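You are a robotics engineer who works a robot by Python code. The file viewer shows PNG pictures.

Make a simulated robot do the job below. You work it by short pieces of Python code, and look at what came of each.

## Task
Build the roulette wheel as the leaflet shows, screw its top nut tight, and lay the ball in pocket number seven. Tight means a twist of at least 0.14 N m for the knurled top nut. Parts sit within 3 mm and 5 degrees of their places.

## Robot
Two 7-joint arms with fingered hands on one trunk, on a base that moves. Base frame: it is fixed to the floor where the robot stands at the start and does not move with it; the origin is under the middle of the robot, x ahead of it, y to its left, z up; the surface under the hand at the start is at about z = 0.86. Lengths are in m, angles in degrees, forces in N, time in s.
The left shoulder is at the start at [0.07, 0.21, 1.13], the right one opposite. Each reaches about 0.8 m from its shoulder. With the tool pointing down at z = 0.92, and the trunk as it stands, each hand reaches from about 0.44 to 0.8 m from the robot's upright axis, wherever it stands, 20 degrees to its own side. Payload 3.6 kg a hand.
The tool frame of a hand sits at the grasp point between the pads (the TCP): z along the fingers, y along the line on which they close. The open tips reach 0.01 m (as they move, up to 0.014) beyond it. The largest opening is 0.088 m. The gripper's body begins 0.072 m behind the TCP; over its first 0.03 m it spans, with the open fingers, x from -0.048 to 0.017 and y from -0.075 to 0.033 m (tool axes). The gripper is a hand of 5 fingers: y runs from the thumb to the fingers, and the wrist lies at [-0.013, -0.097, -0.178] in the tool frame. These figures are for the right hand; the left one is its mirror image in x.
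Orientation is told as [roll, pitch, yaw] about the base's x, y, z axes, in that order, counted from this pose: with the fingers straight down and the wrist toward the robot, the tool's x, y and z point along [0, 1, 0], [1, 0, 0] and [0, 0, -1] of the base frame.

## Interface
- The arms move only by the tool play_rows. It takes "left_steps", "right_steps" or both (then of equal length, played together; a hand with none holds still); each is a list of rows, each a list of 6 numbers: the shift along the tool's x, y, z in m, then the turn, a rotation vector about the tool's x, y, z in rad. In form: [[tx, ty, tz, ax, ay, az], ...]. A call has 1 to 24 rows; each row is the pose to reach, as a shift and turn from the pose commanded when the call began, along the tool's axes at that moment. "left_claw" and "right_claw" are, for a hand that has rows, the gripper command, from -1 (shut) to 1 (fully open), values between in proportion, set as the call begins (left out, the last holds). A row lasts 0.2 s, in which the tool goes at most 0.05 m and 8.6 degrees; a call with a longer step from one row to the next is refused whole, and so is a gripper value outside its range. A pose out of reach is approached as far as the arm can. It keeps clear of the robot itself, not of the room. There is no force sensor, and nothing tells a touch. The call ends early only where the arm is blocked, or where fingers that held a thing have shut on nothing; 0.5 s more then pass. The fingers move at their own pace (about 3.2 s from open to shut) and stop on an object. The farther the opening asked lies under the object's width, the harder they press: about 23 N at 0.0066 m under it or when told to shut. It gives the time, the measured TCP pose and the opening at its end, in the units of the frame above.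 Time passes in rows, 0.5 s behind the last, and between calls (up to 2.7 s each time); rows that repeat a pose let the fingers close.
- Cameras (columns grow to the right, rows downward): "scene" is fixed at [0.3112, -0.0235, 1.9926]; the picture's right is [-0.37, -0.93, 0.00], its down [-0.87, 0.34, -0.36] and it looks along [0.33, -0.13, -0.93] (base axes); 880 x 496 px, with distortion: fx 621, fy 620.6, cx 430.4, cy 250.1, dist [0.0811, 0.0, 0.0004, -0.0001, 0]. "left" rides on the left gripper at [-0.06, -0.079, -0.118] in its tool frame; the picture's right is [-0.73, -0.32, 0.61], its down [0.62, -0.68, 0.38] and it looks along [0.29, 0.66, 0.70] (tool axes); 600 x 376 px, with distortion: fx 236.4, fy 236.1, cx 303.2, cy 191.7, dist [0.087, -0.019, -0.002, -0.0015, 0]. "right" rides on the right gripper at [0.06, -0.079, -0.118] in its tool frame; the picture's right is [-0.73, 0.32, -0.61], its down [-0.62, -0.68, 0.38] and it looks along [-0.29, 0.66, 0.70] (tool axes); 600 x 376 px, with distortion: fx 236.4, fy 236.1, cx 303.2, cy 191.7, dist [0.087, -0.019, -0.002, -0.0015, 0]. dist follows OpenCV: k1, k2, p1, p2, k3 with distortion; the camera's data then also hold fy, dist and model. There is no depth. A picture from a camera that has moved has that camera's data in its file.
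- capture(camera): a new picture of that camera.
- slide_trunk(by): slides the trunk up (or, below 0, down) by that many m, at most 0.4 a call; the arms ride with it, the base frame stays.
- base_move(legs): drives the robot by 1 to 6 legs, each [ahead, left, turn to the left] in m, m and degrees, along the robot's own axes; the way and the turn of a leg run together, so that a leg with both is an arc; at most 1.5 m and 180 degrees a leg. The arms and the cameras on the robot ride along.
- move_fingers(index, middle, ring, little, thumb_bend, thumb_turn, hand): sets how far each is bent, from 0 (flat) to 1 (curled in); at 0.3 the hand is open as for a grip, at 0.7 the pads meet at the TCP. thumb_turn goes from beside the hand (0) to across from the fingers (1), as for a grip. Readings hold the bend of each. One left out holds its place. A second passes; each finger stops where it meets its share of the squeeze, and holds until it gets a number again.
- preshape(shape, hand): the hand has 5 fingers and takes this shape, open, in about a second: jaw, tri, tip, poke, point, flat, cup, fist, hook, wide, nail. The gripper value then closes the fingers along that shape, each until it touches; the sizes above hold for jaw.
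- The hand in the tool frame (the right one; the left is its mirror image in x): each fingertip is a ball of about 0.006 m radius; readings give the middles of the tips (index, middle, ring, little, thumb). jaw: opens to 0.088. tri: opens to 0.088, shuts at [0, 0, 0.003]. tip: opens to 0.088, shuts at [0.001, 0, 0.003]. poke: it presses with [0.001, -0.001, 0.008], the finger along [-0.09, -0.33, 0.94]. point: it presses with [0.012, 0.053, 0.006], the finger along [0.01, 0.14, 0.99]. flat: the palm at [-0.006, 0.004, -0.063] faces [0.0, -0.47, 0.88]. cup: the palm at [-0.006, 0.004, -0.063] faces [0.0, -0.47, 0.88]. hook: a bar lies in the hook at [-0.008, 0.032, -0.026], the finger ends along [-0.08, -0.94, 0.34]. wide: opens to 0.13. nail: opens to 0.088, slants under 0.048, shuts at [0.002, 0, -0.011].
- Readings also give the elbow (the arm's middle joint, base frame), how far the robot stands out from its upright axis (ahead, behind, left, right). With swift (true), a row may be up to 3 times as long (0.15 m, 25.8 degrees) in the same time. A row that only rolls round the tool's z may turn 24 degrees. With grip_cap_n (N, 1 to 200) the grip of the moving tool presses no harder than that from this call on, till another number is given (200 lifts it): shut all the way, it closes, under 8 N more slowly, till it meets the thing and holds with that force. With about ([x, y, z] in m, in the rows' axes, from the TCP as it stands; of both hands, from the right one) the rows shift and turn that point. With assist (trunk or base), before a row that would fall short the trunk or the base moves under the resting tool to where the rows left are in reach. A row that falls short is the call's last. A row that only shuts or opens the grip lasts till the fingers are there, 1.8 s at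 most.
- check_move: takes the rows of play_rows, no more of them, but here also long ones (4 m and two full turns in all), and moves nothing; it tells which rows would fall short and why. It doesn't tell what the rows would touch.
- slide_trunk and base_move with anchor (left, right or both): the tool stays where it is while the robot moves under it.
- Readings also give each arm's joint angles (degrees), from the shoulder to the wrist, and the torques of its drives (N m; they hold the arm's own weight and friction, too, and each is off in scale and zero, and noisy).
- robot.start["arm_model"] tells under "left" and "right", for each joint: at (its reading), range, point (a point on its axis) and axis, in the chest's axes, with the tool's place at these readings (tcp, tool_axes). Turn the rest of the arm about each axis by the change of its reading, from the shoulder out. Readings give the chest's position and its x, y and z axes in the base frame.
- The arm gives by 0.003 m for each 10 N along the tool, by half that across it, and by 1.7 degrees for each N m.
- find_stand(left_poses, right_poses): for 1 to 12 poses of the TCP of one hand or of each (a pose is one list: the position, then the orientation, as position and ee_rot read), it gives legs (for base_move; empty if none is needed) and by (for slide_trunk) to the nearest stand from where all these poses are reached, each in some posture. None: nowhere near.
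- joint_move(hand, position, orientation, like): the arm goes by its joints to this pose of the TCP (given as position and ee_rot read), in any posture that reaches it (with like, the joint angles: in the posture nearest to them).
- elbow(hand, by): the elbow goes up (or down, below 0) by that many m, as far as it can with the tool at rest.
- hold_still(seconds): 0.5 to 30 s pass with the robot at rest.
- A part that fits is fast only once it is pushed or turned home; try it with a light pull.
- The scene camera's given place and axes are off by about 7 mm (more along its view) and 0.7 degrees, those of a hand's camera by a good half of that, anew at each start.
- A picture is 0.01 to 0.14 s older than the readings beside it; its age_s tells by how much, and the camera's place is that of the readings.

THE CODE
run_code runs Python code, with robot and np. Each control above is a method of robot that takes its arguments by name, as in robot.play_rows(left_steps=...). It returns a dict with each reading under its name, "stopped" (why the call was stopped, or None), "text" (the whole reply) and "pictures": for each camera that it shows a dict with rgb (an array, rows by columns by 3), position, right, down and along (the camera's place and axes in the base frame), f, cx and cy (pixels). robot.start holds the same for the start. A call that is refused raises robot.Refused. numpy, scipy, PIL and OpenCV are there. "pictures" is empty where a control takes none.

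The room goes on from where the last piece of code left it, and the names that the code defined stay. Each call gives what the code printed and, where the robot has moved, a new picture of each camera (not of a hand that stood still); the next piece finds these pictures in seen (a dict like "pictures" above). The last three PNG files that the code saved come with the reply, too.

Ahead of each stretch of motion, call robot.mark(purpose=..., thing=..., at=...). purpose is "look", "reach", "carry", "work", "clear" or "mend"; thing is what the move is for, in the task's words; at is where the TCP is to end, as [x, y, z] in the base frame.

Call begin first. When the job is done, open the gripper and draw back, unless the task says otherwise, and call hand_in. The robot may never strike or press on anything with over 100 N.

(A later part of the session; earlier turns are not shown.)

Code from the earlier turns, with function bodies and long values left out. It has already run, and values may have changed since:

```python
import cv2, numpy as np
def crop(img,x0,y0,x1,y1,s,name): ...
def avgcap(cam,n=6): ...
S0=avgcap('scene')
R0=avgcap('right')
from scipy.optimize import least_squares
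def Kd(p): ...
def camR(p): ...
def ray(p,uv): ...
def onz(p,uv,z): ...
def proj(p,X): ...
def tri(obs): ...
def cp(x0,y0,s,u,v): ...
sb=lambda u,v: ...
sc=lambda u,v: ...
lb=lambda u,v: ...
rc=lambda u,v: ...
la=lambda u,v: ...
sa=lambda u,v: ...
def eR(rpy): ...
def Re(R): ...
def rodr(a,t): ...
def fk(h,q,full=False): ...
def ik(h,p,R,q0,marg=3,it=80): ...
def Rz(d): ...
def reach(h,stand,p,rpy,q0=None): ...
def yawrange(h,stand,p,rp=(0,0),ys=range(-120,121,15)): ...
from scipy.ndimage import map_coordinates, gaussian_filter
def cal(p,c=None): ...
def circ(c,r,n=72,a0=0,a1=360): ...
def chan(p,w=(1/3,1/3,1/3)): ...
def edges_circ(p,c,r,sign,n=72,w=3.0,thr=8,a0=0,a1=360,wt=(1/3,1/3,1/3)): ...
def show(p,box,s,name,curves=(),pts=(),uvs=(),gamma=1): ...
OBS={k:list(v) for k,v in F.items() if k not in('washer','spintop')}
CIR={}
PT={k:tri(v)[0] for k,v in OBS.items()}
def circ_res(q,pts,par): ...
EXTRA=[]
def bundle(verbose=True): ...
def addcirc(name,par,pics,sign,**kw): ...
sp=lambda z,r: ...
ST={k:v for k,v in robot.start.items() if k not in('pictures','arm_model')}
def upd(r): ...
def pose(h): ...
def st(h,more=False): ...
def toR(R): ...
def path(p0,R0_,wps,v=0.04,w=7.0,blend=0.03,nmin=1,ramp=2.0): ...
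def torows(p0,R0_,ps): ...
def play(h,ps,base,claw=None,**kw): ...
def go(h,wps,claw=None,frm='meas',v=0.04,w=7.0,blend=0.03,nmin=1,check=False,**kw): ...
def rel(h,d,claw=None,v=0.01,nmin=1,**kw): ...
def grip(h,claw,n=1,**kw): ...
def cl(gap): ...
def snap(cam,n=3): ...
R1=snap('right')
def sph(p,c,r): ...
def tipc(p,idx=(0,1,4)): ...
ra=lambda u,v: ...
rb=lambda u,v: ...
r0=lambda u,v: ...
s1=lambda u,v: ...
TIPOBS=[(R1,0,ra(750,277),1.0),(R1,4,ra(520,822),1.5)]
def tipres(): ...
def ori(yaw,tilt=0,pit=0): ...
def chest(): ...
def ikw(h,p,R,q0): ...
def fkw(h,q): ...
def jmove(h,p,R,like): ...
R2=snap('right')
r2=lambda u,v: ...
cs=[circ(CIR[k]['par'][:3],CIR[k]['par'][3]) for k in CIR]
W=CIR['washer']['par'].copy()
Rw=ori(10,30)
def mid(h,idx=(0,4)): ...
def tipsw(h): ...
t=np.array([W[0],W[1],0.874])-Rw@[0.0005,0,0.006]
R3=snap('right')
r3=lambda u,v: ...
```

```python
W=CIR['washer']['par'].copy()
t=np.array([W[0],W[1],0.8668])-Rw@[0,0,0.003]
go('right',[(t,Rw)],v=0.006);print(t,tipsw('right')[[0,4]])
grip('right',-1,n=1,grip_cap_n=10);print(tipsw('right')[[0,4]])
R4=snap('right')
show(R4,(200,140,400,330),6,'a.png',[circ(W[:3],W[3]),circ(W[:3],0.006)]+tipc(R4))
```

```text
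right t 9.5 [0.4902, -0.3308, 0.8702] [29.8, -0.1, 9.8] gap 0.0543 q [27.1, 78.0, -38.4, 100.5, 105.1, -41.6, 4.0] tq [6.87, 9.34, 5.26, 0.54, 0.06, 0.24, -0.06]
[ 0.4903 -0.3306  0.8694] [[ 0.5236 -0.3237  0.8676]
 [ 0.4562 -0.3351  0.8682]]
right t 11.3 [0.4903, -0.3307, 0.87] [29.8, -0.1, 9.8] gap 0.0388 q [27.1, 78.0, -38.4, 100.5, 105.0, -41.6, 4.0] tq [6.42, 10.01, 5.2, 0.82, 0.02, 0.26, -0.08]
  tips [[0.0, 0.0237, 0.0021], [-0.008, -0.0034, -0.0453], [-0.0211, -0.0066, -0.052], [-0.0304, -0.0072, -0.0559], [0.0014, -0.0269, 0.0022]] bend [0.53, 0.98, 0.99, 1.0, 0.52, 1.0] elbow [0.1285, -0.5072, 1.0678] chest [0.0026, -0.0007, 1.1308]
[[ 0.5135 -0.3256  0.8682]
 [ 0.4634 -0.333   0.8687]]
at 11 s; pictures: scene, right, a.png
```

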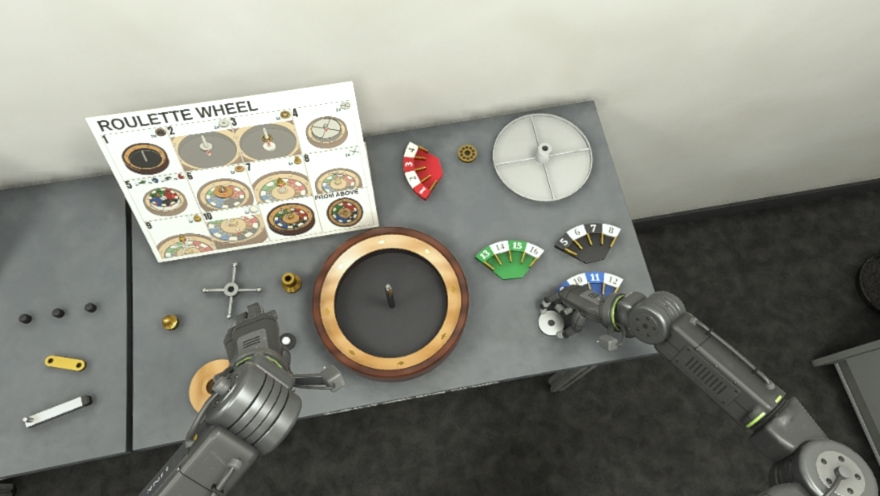

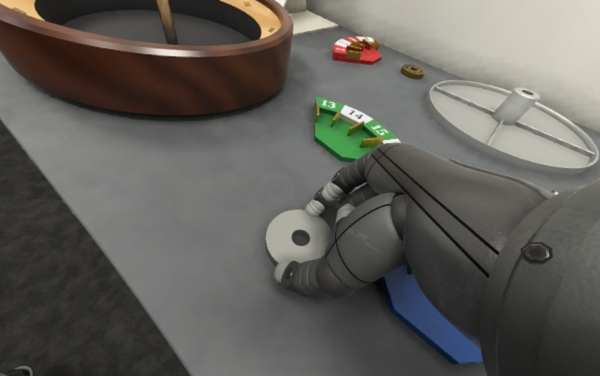

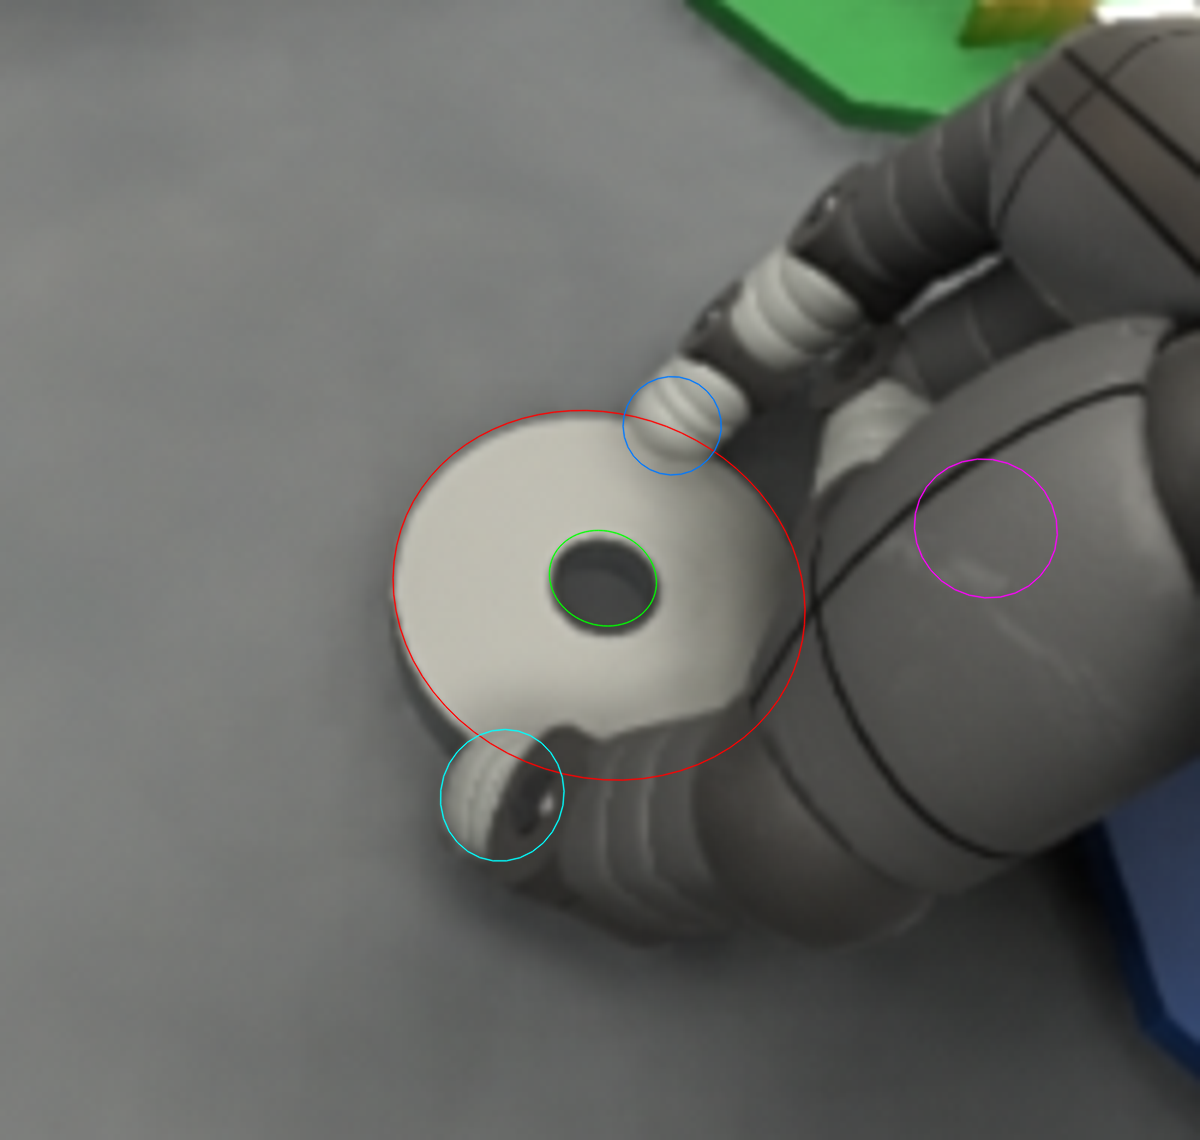

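```python
C=CIR['track_in']['par'].copy()
robot.mark(purpose='carry',thing='washer',at=[C[0],C[1],0.885])
rel('right',[0,0,0.025],v=0.008);st('right',True)
R5=snap('right')
show(R5,(200,140,400,330),6,'a.png',[circ(W[:3]+[0,0,0.025],W[3]),circ(W[:3]+[0,0,0.025],0.006)]+tipc(R5))
```

```text
right t 13.1 [0.4904, -0.3314, 0.8933] [29.8, -0.1, 9.8] gap 0.0284 q [28.7, 79.6, -37.1, 102.1, 105.5, -43.7, 6.1] tq [7.63, 9.91, 6.44, 0.86, 0.35, 0.57, 0.06]
right t 13.1 [0.4904, -0.3314, 0.8933] [29.8, -0.1, 9.8] gap 0.0284 q [28.7, 79.6, -37.1, 102.1, 105.5, -43.7, 6.1] tq [7.63, 9.91, 6.44, 0.86, 0.35, 0.57, 0.06]
  tips [[0.0, 0.019, 0.0025], [-0.0066, -0.002, -0.0486], [-0.0212, -0.0037, -0.0548], [-0.0317, -0.0049, -0.0587], [0.0, -0.0225, 0.0017]] bend [0.57, 1.0, 1.0, 1.0, 0.56, 1.0] elbow [0.1247, -0.5103, 1.08] chest [0.0032, -0.001, 1.1308]
at 13 s; pictures: scene, right, a.png
```

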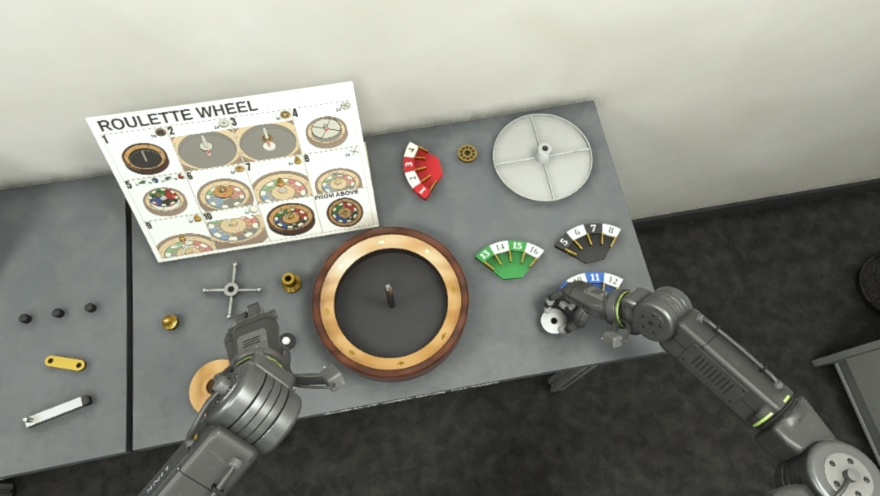

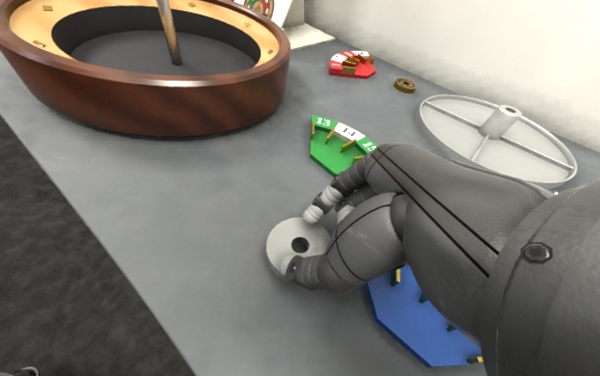

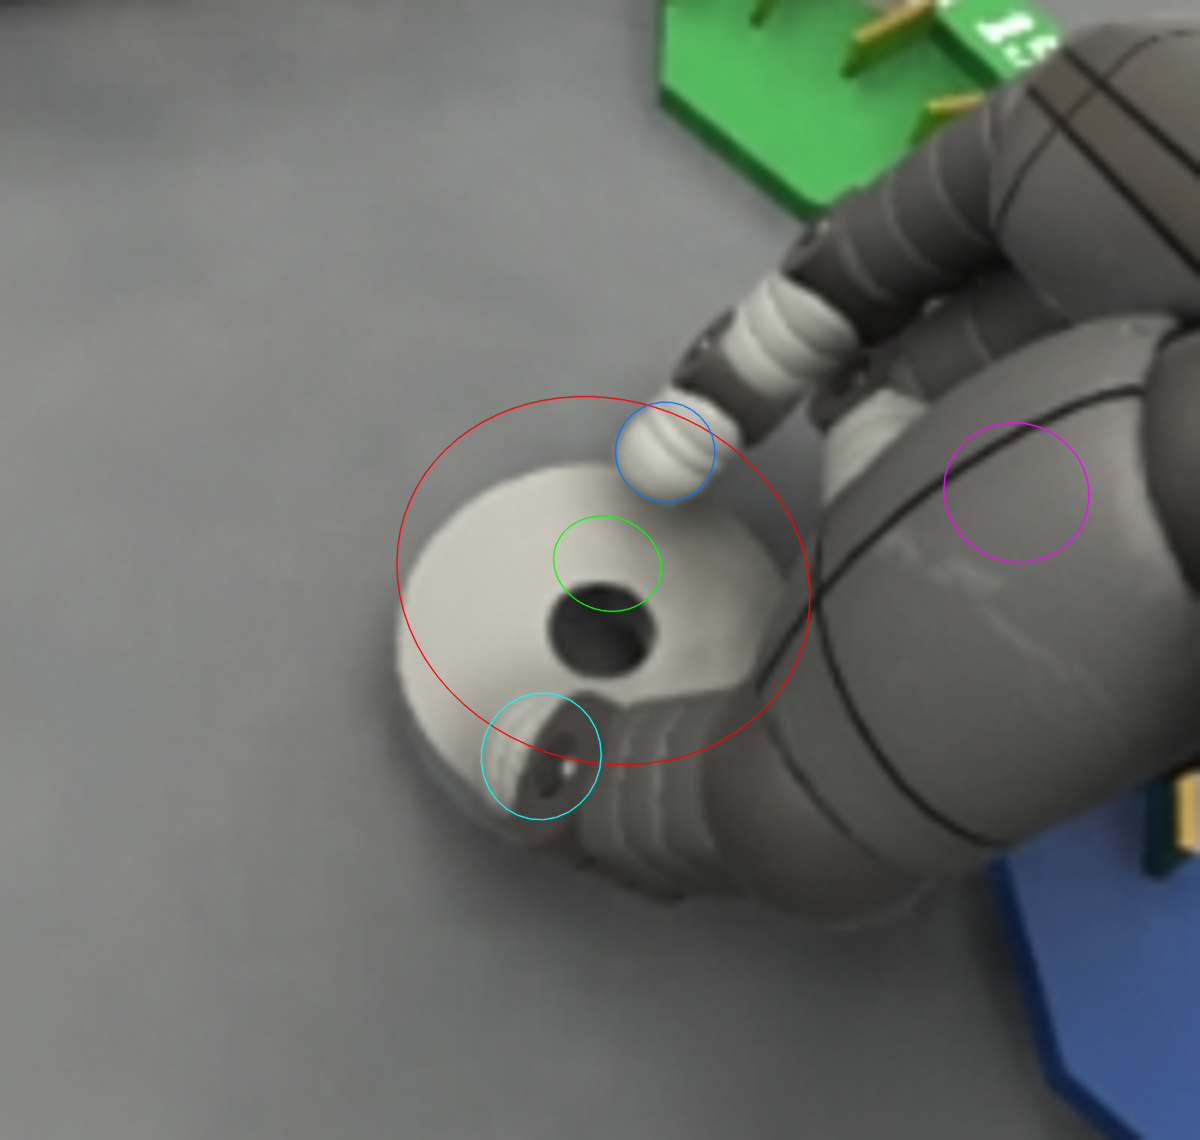

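```python
r=robot.capture(camera='right');print({k:v for k,v in r.items() if k!='pictures'})
R6=snap('right');S6=snap('scene')
cs=[circ(W[:3],W[3]),circ(W[:3],0.006),circ(W[:3]+[0,0,0.012],W[3])]
show(R6,(200,140,400,330),6,'a.png',cs+tipc(R6))
show(S6,(510,280,610,360),10,'b.png',cs)
```

```text
{'stopped': None, 'text': 'taken', 'taken': ''}
at 13 s; pictures: a.png, b.png
```

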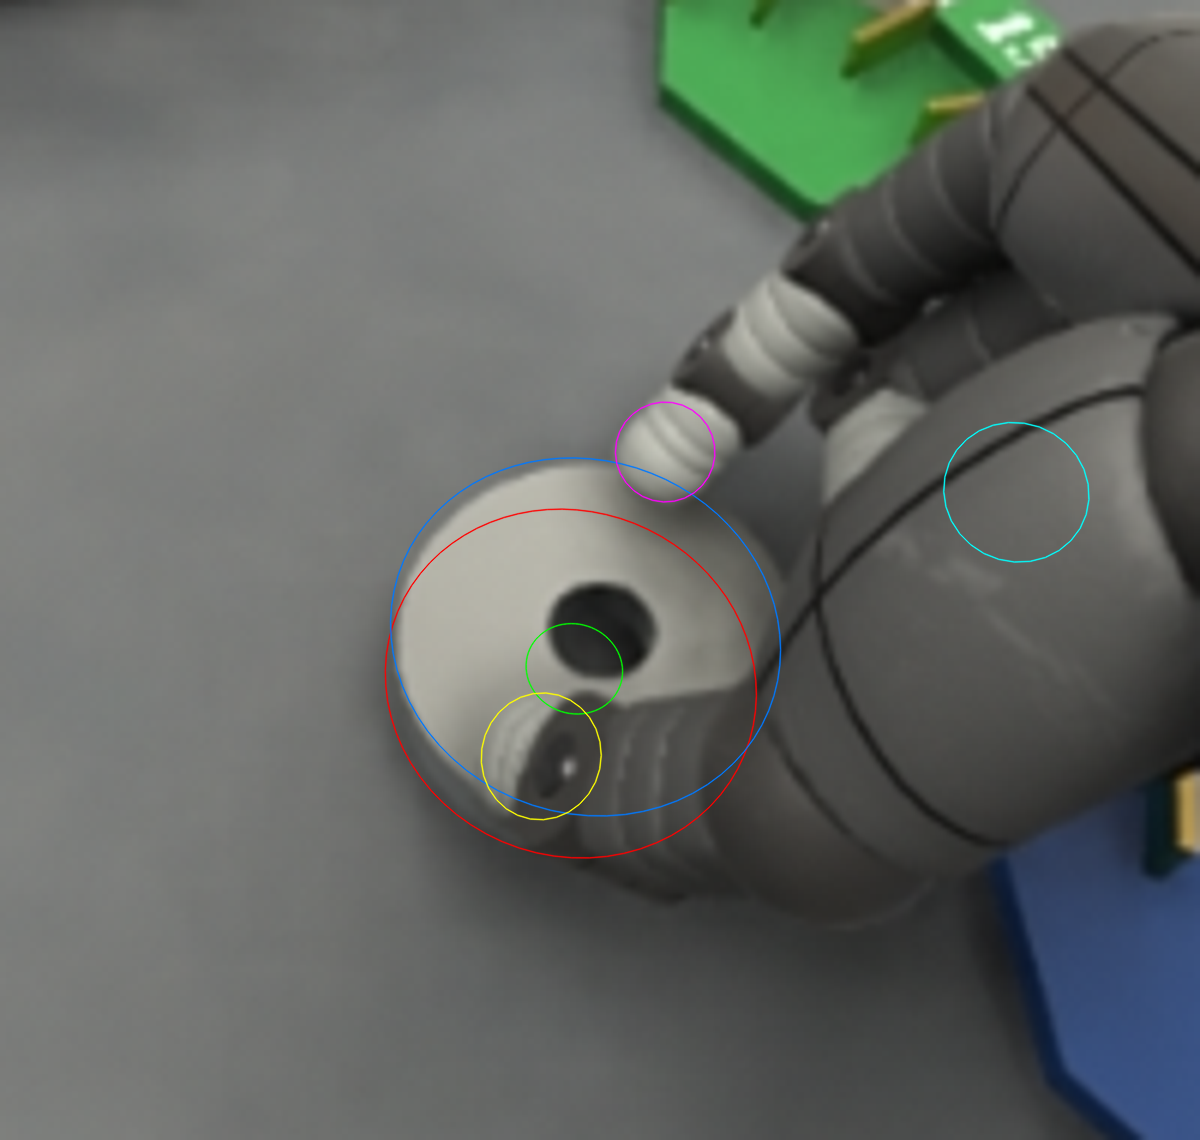

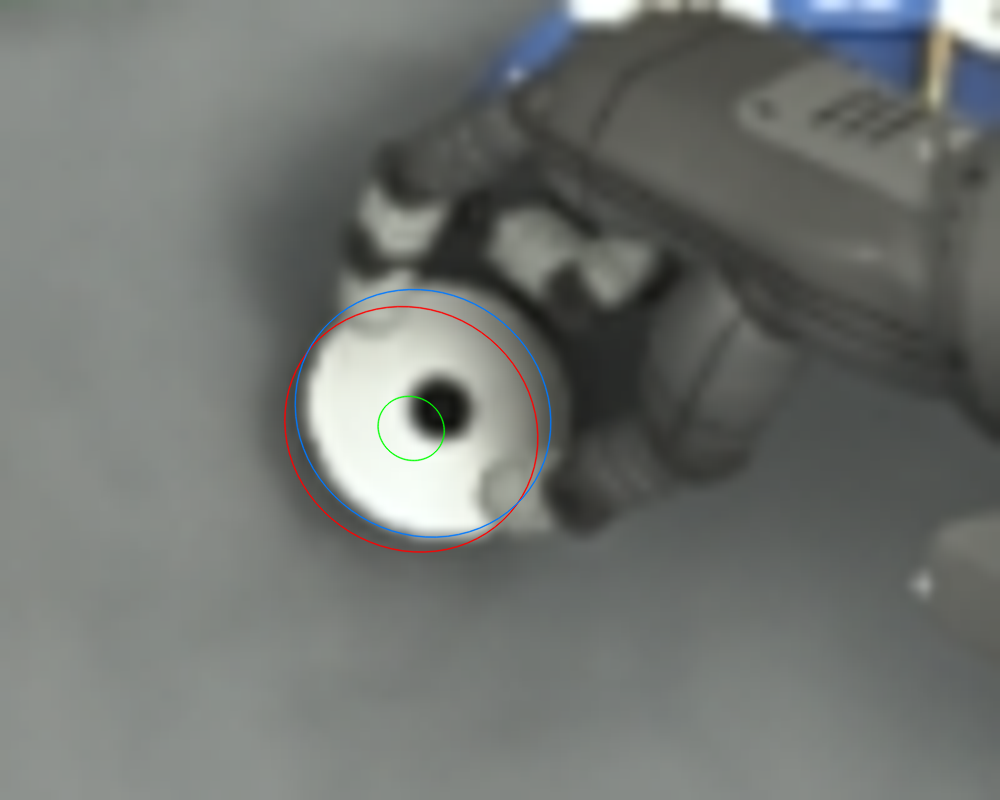

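```python
print(tri([(cal(R6),cp(200,140,6,602,630)),(cal(S6),cp(510,280,10,440,408))]))
robot.mark(purpose='mend',thing='washer',at=list(pose('right')[0]))
upd(robot.hold_still(seconds=0.5));st('right',True)
R7=snap('right');S7=snap('scene')
show(R7,(200,140,400,330),6,'a.png',cs+tipc(R7))
show(S7,(510,280,610,360),10,'b.png',cs)
```

```text
(array([ 0.489 , -0.3316,  0.8826]), [array([ 0.5, -0.2]), array([-0.1,  0.2])])
right t 13.6 [0.4903, -0.3314, 0.8931] [29.8, -0.1, 9.8] gap 0.0281 q [28.7, 79.6, -37.1, 102.1, 105.5, -43.7, 6.0] tq [7.73, 10.22, 6.34, 0.69, 0.29, 0.55, 0.05]
  tips [[0.0, 0.019, 0.0025], [-0.0066, -0.002, -0.0486], [-0.0212, -0.0037, -0.0548], [-0.0317, -0.0049, -0.0587], [0.0001, -0.0217, 0.0027]] bend [0.58, 1.0, 1.0, 1.0, 0.56, 1.0] elbow [0.1247, -0.5103, 1.08] chest [0.0031, -0.001, 1.1308]
at 14 s; pictures: scene, a.png, b.png
```

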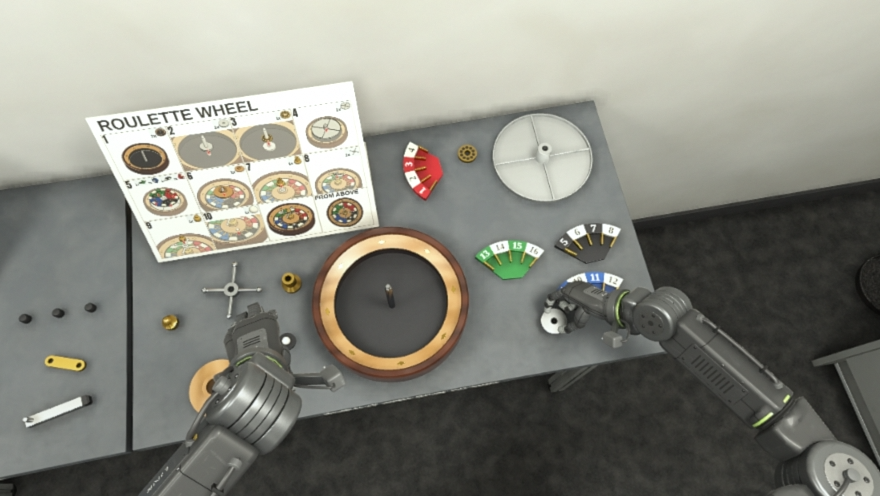

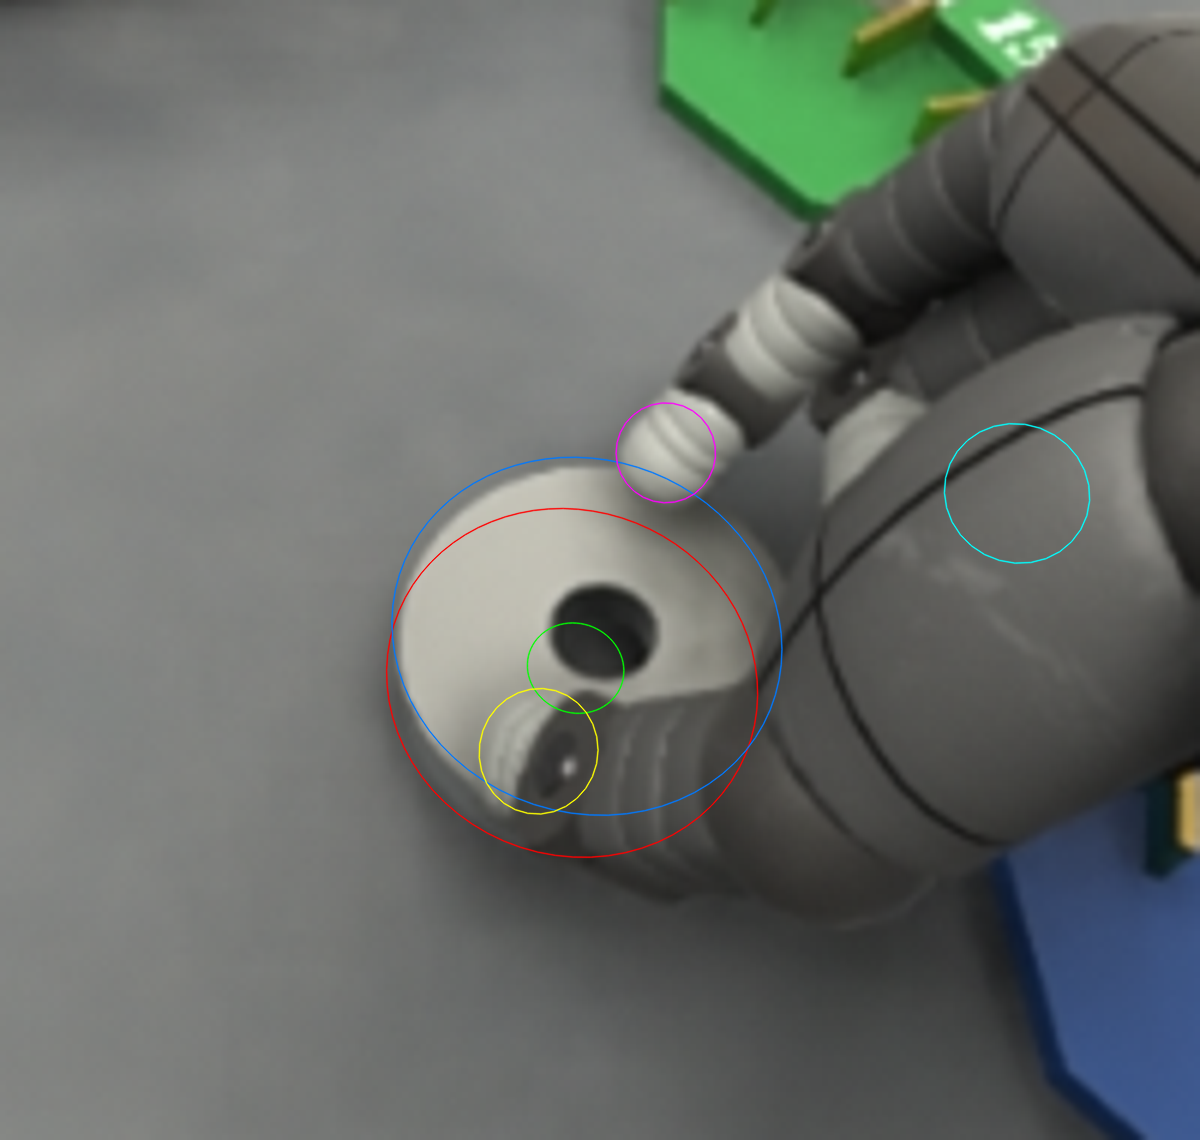

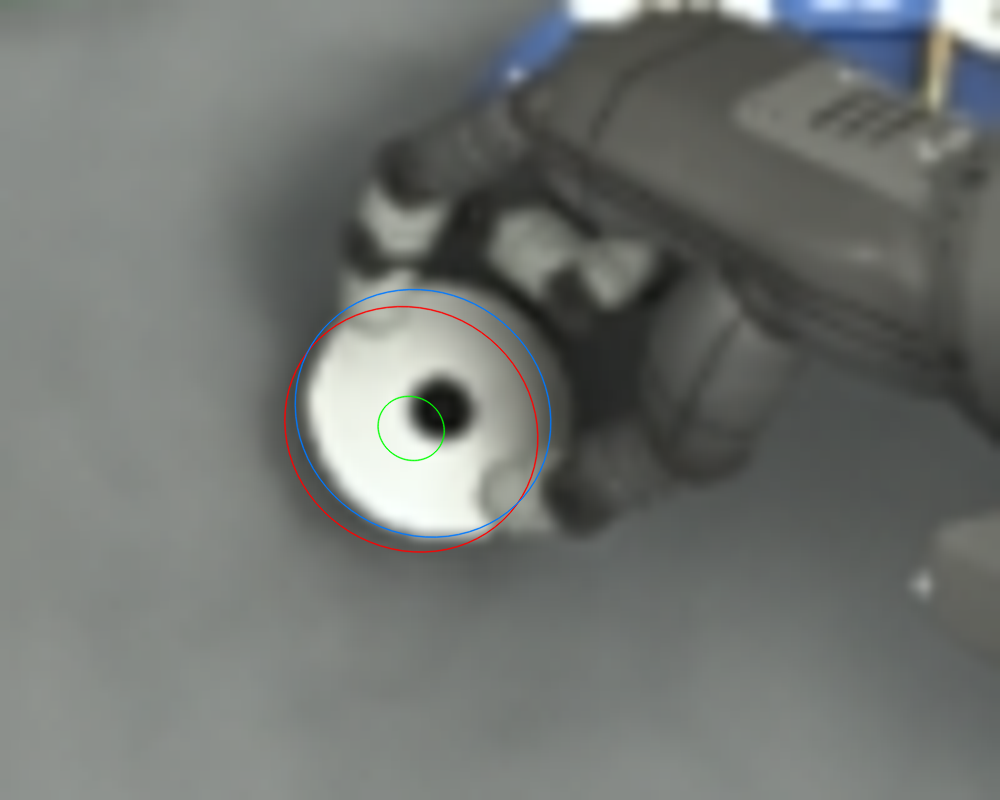

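```python
def circ3(c,n,r,N=72,a0=0,a1=360):
    n=np.array(n,float);n/=np.linalg.norm(n);a=np.array([1.,0,0]);a=a-n*(a@n);a/=np.linalg.norm(a);b=np.cross(n,a)
    t=np.radians(np.linspace(a0,a1,N,endpoint=(a1-a0)<360));return np.array(c)+r*(np.outer(np.cos(t),a)+np.outer(np.sin(t),b))
def edges3(p,c,n,r,sign,N=36,w=3,thr=8,a0=0,a1=360,wt=(1/3,)*3):
    q=cal(p);g=chan(p,wt)
    u=proj(q,circ3(c,n,r,N,a0,a1));u2=proj(q,circ3(c,n,r,N,a0+.5,a1+.5));uo=proj(q,circ3(c,n,r*1.01,N,a0,a1))
    t=u2-u;t/=np.linalg.norm(t,axis=1)[:,None];nn=np.c_[t[:,1],-t[:,0]];nn*=np.sign(((uo-u)*nn).sum(1))[:,None]
    s=np.arange(-w,w+.01,0.1);out=[];H,Wd=g.shape
    for a,b in zip(u,nn):
        if not(w+2<a[0]<Wd-w-3 and w+2<a[1]<H-w-3): continue
        pts=a+s[:,None]*b
        f=lambda d:map_coordinates(g,[(pts+d*b)[:,1],(pts+d*b)[:,0]],order=1)
        d=gaussian_filter((f(.75)-f(-.75))/1.5,4,mode='nearest');d=d*sign if sign else np.abs(d);i=d.argmax()
        if d[i]>thr and 0<i<len(s)-1: out.append(pts[i])
    return np.array(out).reshape(-1,2)
def curve_d(q,X,pts):
    u=proj(q,X);u2=np.roll(u,-1,0);m=(u+u2)/2;i=((pts[:,None]-m[None])**2).sum(2).argmin(1)
    t=u2[i]-u[i];t/=np.linalg.norm(t,axis=1)[:,None];e=pts-u[i];return e[:,0]*t[:,1]-e[:,1]*t[:,0]
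def fitpose(c0,specs,n0=(0,0),nsig=1.0,zsig=1.0,iters=2):
    x=np.r_[c0,n0];z0=c0[2]
    nv=lambda x:np.array([x[3],x[4],1])/np.linalg.norm([x[3],x[4],1])
    for it in range(iters):
        E=[edges3(s['p'],x[:3]+nv(x)*s.get('dz',0),nv(x),s['r'],s['sign'],**s.get('kw',{})) for s in specs]
        f=lambda x:np.concatenate([curve_d(cal(s['p']),circ3(x[:3]+nv(x)*s.get('dz',0),nv(x),s['r'],180),e)/0.25 for s,e in zip(specs,E) if len(e)]+[(x[3:]-n0)/nsig,[(x[2]-z0)/zsig]])
        s=least_squares(f,x,loss='soft_l1',x_scale=[.001]*3+[.02]*2);x=s.x
    sd=np.sqrt(np.diag(np.linalg.pinv(s.jac.T@s.jac)))
    print('c',x[:3],'tilt',np.degrees(np.arctan(x[3:])),'sd',np.round(sd[:3]*1000,2),np.round(np.degrees(sd[3:]),1),'n',[len(e) for e in E],'rms',round(float(np.sqrt((s.fun**2).mean())*.25),2))
    return x[:3],nv(x),E
specs=[dict(p=R7,r=0.023,sign=-1,kw=dict(a0=-60,a1=165,w=5,thr=6)),dict(p=R7,r=0.0061,sign=1,kw=dict(w=3)),dict(p=S7,r=0.0232,sign=-1,kw=dict(a0=50,a1=160,w=3)),dict(p=S7,r=0.0059,sign=1,kw=dict(w=2,N=16))]
c,n,E=fitpose([0.489,-0.3316,0.8826],specs)
cs=[circ3(c,n,0.023),circ3(c,n,0.0061),circ3(c-n*0.0075,n,0.023),circ3(c-n*0.0075,n,0.0061)]
show(R7,(240,180,360,300),9,'a.png',cs+tipc(R7),uvs=np.r_[E[0],E[1]],gamma=0.7)
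show(R7,(240,180,360,300),9,'b.png',gamma=0.6)
print(tipsw('right'))
```

```text
c [ 0.4883 -0.3315  0.883 ] tilt [-1.1701  3.714 ] sd [0.12 0.05 0.23] [0.4 0.4] n [30, 36, 36, 16] rms 0.67
[[ 0.5088 -0.3269  0.891 ]
 [ 0.4933 -0.3612  0.932 ]
 [ 0.4944 -0.377   0.9301]
 [ 0.4951 -0.3881  0.9283]
 [ 0.4687 -0.3337  0.8908]]
at 14 s; pictures: a.png, b.png
```

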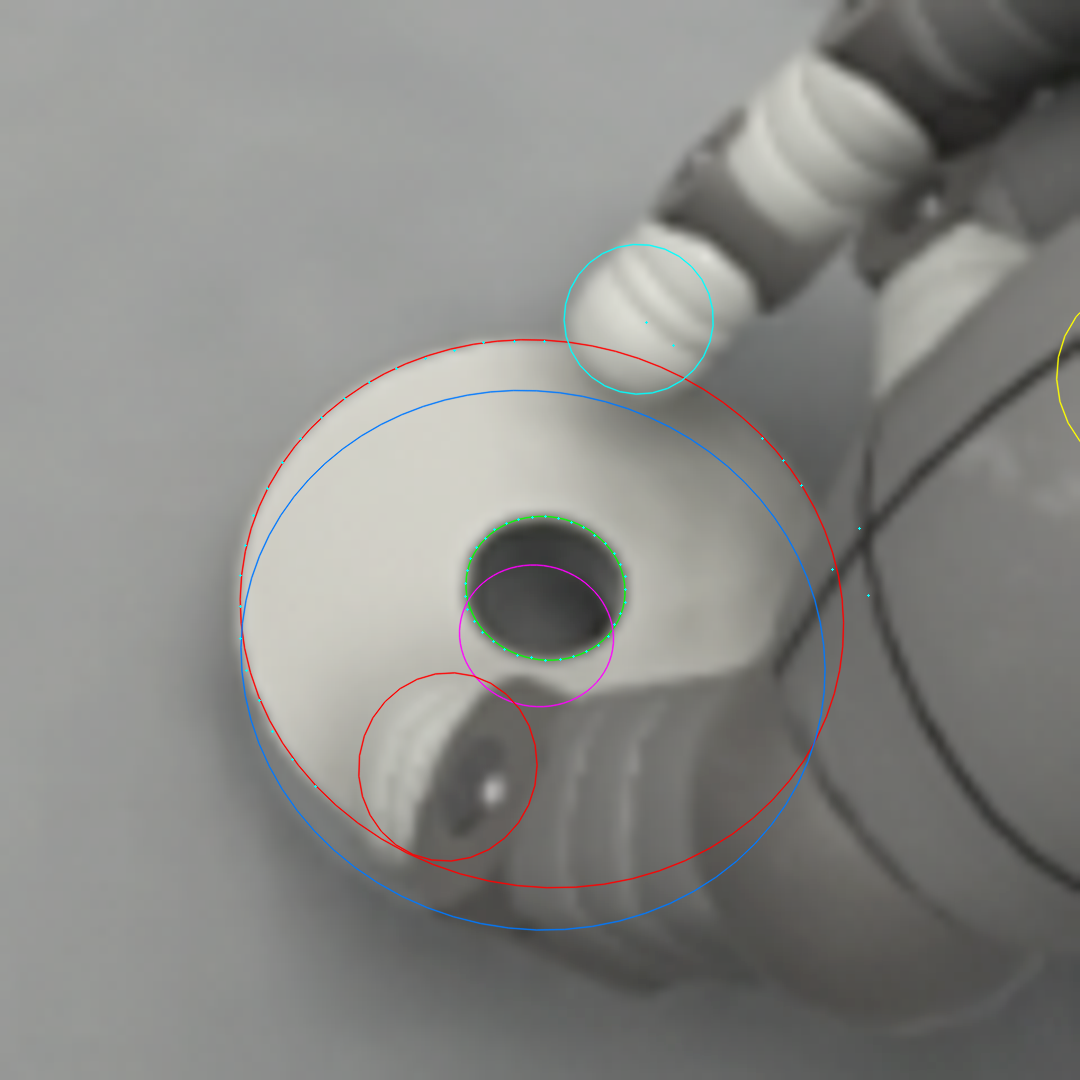

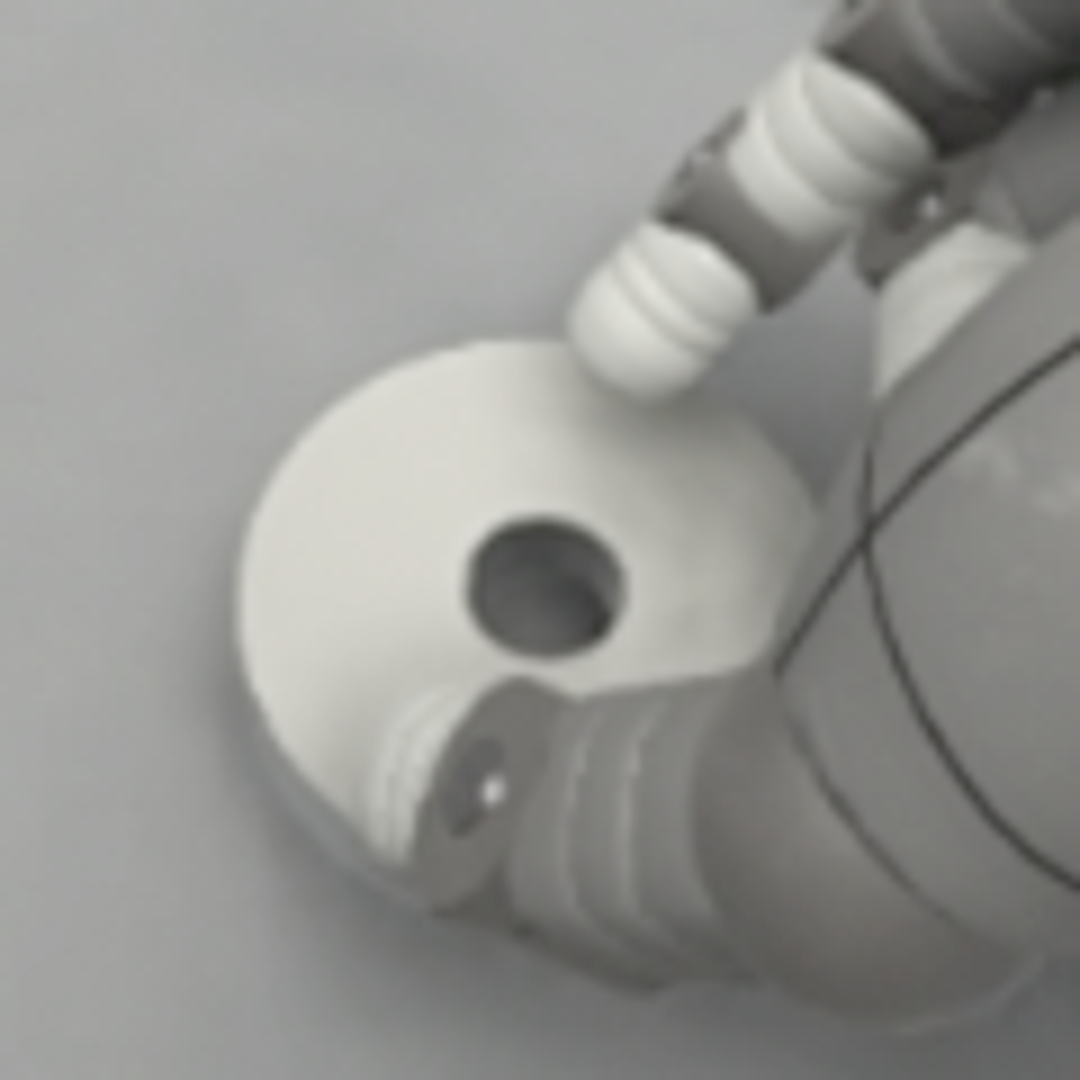

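```python
robot.mark(purpose='mend',thing='washer',at=[0.4885,-0.331,0.864])
rel('right',[0,0,-0.0135],v=0.008)
upd(robot.preshape(shape='nail',hand='right'));st('right',True)
R8=snap('right');S8=snap('scene')
c,n,E=fitpose([0.4883,-0.3315,0.8686],[dict(p=R8,r=0.023,sign=-1,kw=dict(a0=-40,a1=150,w=5,thr=8)),dict(p=R8,r=0.0061,sign=1,kw=dict(w=3,thr=20))],nsig=1e-3,zsig=1e-4)
show(R8,(220,150,380,350),6,'a.png',[circ3(c,n,0.023),circ3(c,n,0.0061)]+tipc(R8),gamma=0.7)
show(S8,(510,270,610,360),10,'b.png',gamma=0.7)
print(tipsw('right'))
```

```text
right t 14.6 [0.49, -0.331, 0.8789] [29.8, -0.1, 9.8] gap 0.0281 q [27.5, 78.8, -37.6, 101.3, 105.3, -42.4, 4.8] tq [7.4, 9.84, 6.47, 0.9, 0.25, 0.64, 0.08]
right t 15.5 [0.4893, -0.3316, 0.879] [29.8, -0.1, 9.8] gap 0.0781 q [27.4, 79.0, -37.6, 101.4, 105.4, -42.3, 4.7] tq [7.93, 9.8, 6.49, 0.48, 0.24, 0.48, 0.04]
  tips [[0.0003, 0.0473, 0.0027], [-0.0069, -0.0034, -0.0415], [-0.0206, -0.0063, -0.0501], [-0.0318, -0.0054, -0.0544], [-0.0002, -0.0474, 0.0012]] bend [0.32, 0.94, 0.97, 0.98, 0.33, 0.99] elbow [0.1254, -0.5067, 1.0749] chest [0.003, -0.0009, 1.1308]
c [ 0.4892 -0.3315  0.8681] tilt [0.0204 0.0069] sd [0.17 0.07 0.29] [0.1 0.1] n [35, 36] rms 0.46
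[[ 0.5356 -0.322   0.8769]
 [ 0.4904 -0.3584  0.9116]
 [ 0.4903 -0.3748  0.9122]
 [ 0.4932 -0.3864  0.9104]
 [ 0.4425 -0.3393  0.8778]]
at 16 s; pictures: scene, right, a.png, b.png
```

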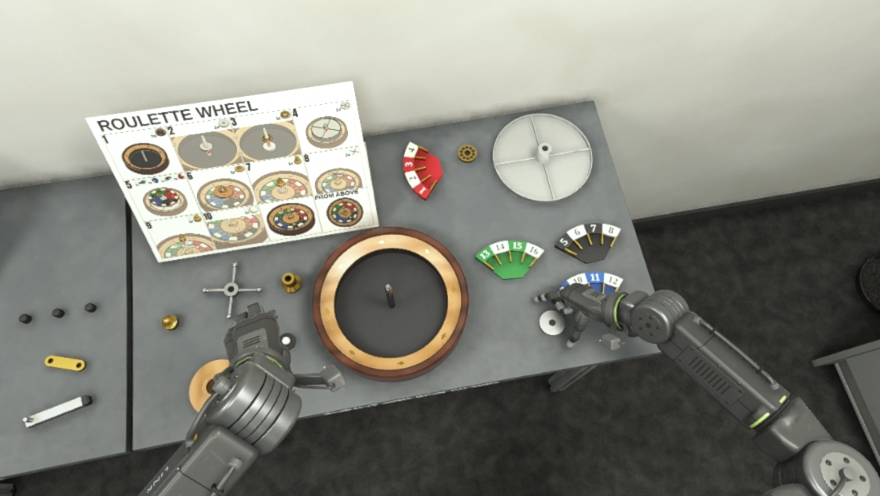

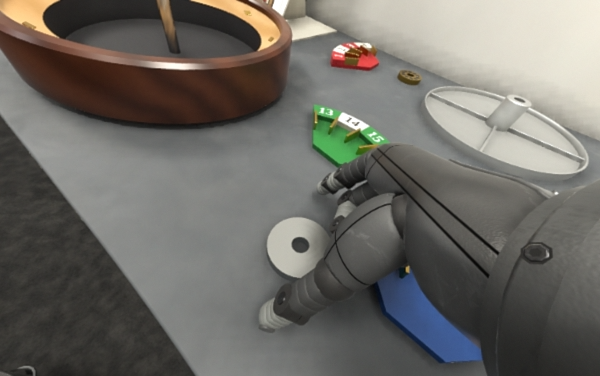

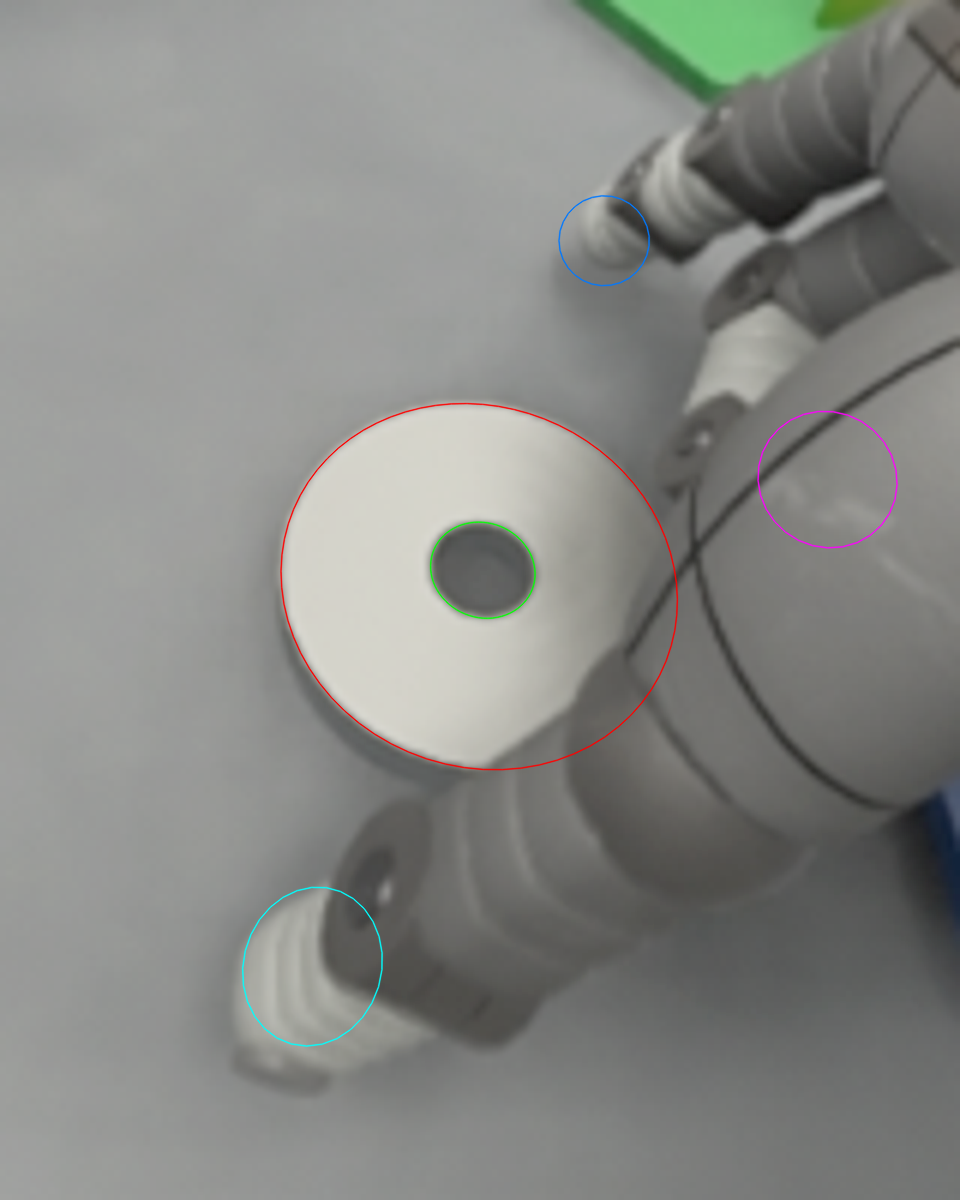

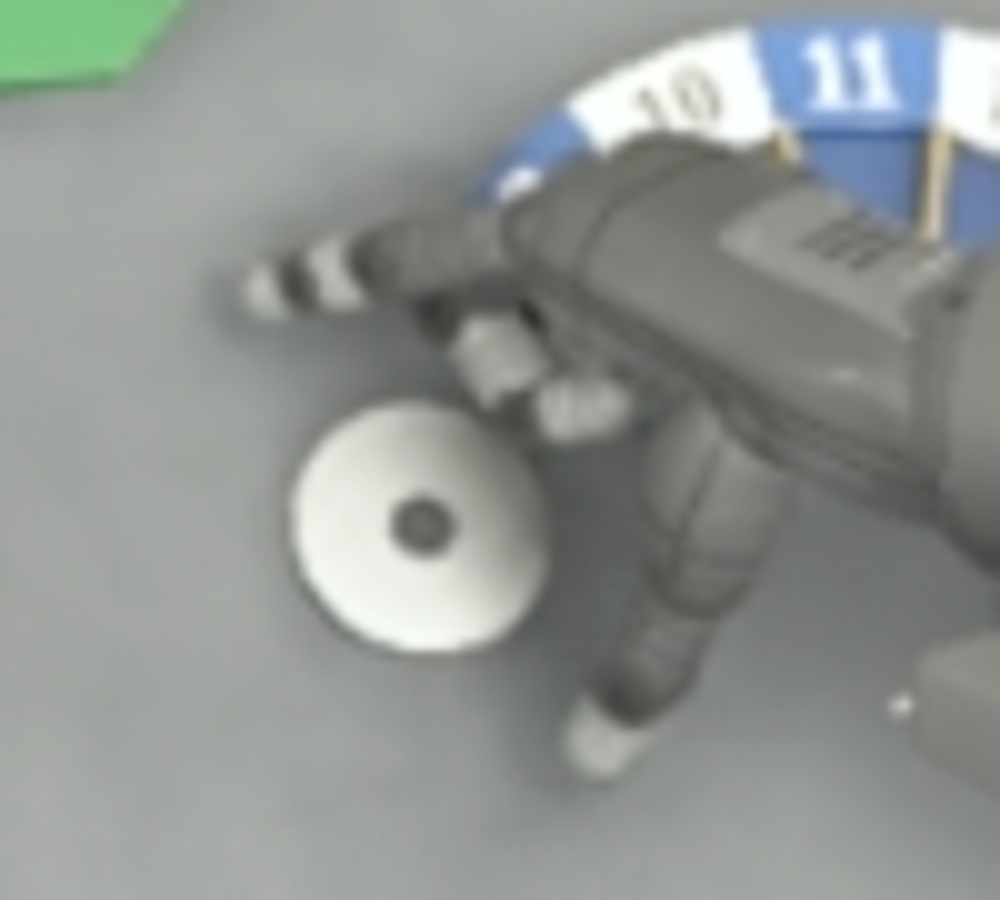

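```python
Wc=c.copy();lat=eR([0,0,10])[:,0]
t=np.array([Wc[0],Wc[1],0.8665])-0.0015*lat-Rw@[0,0,-0.0065]
go('right',[(t,Rw)],claw=cl(0.055),v=0.004,nmin=7);st('right',True);print(t,tipsw('right')[[0,4]])
R9=snap('right');S9=snap('scene')
show(R9,(220,150,380,320),6,'a.png',[circ3(c,n,0.023),circ3(c,n,0.0061)]+tipc(R9),gamma=0.7)
show(S9,(510,270,610,360),10,'b.png',gamma=0.7)
```

```text
right t 17.9 [0.489, -0.3316, 0.8673] [29.2, -0.4, 10.2] gap 0.0551 q [26.5, 77.6, -38.1, 100.4, 104.4, -41.2, 3.3] tq [1.8, 7.12, 0.88, -0.26, 0.05, -1.09, 0.17]
right t 17.9 [0.489, -0.3316, 0.8673] [29.2, -0.4, 10.2] gap 0.0551 q [26.5, 77.6, -38.1, 100.4, 104.4, -41.2, 3.3] tq [1.8, 7.12, 0.88, -0.26, 0.05, -1.09, 0.17]
  tips [[-0.0001, 0.0329, -0.0074], [-0.0068, -0.0032, -0.0398], [-0.0207, -0.006, -0.0457], [-0.0301, -0.0071, -0.0529], [0.0, -0.0341, -0.0073]] bend [0.49, 0.93, 0.95, 0.96, 0.38, 1.0] elbow [0.1275, -0.5059, 1.0673] chest [0.0003, -0.0005, 1.1313]
[ 0.4888 -0.3297  0.8609] [[ 0.522  -0.3294  0.8739]
 [ 0.456  -0.3412  0.8734]]
at 18 s; pictures: scene, right, a.png, b.png
```

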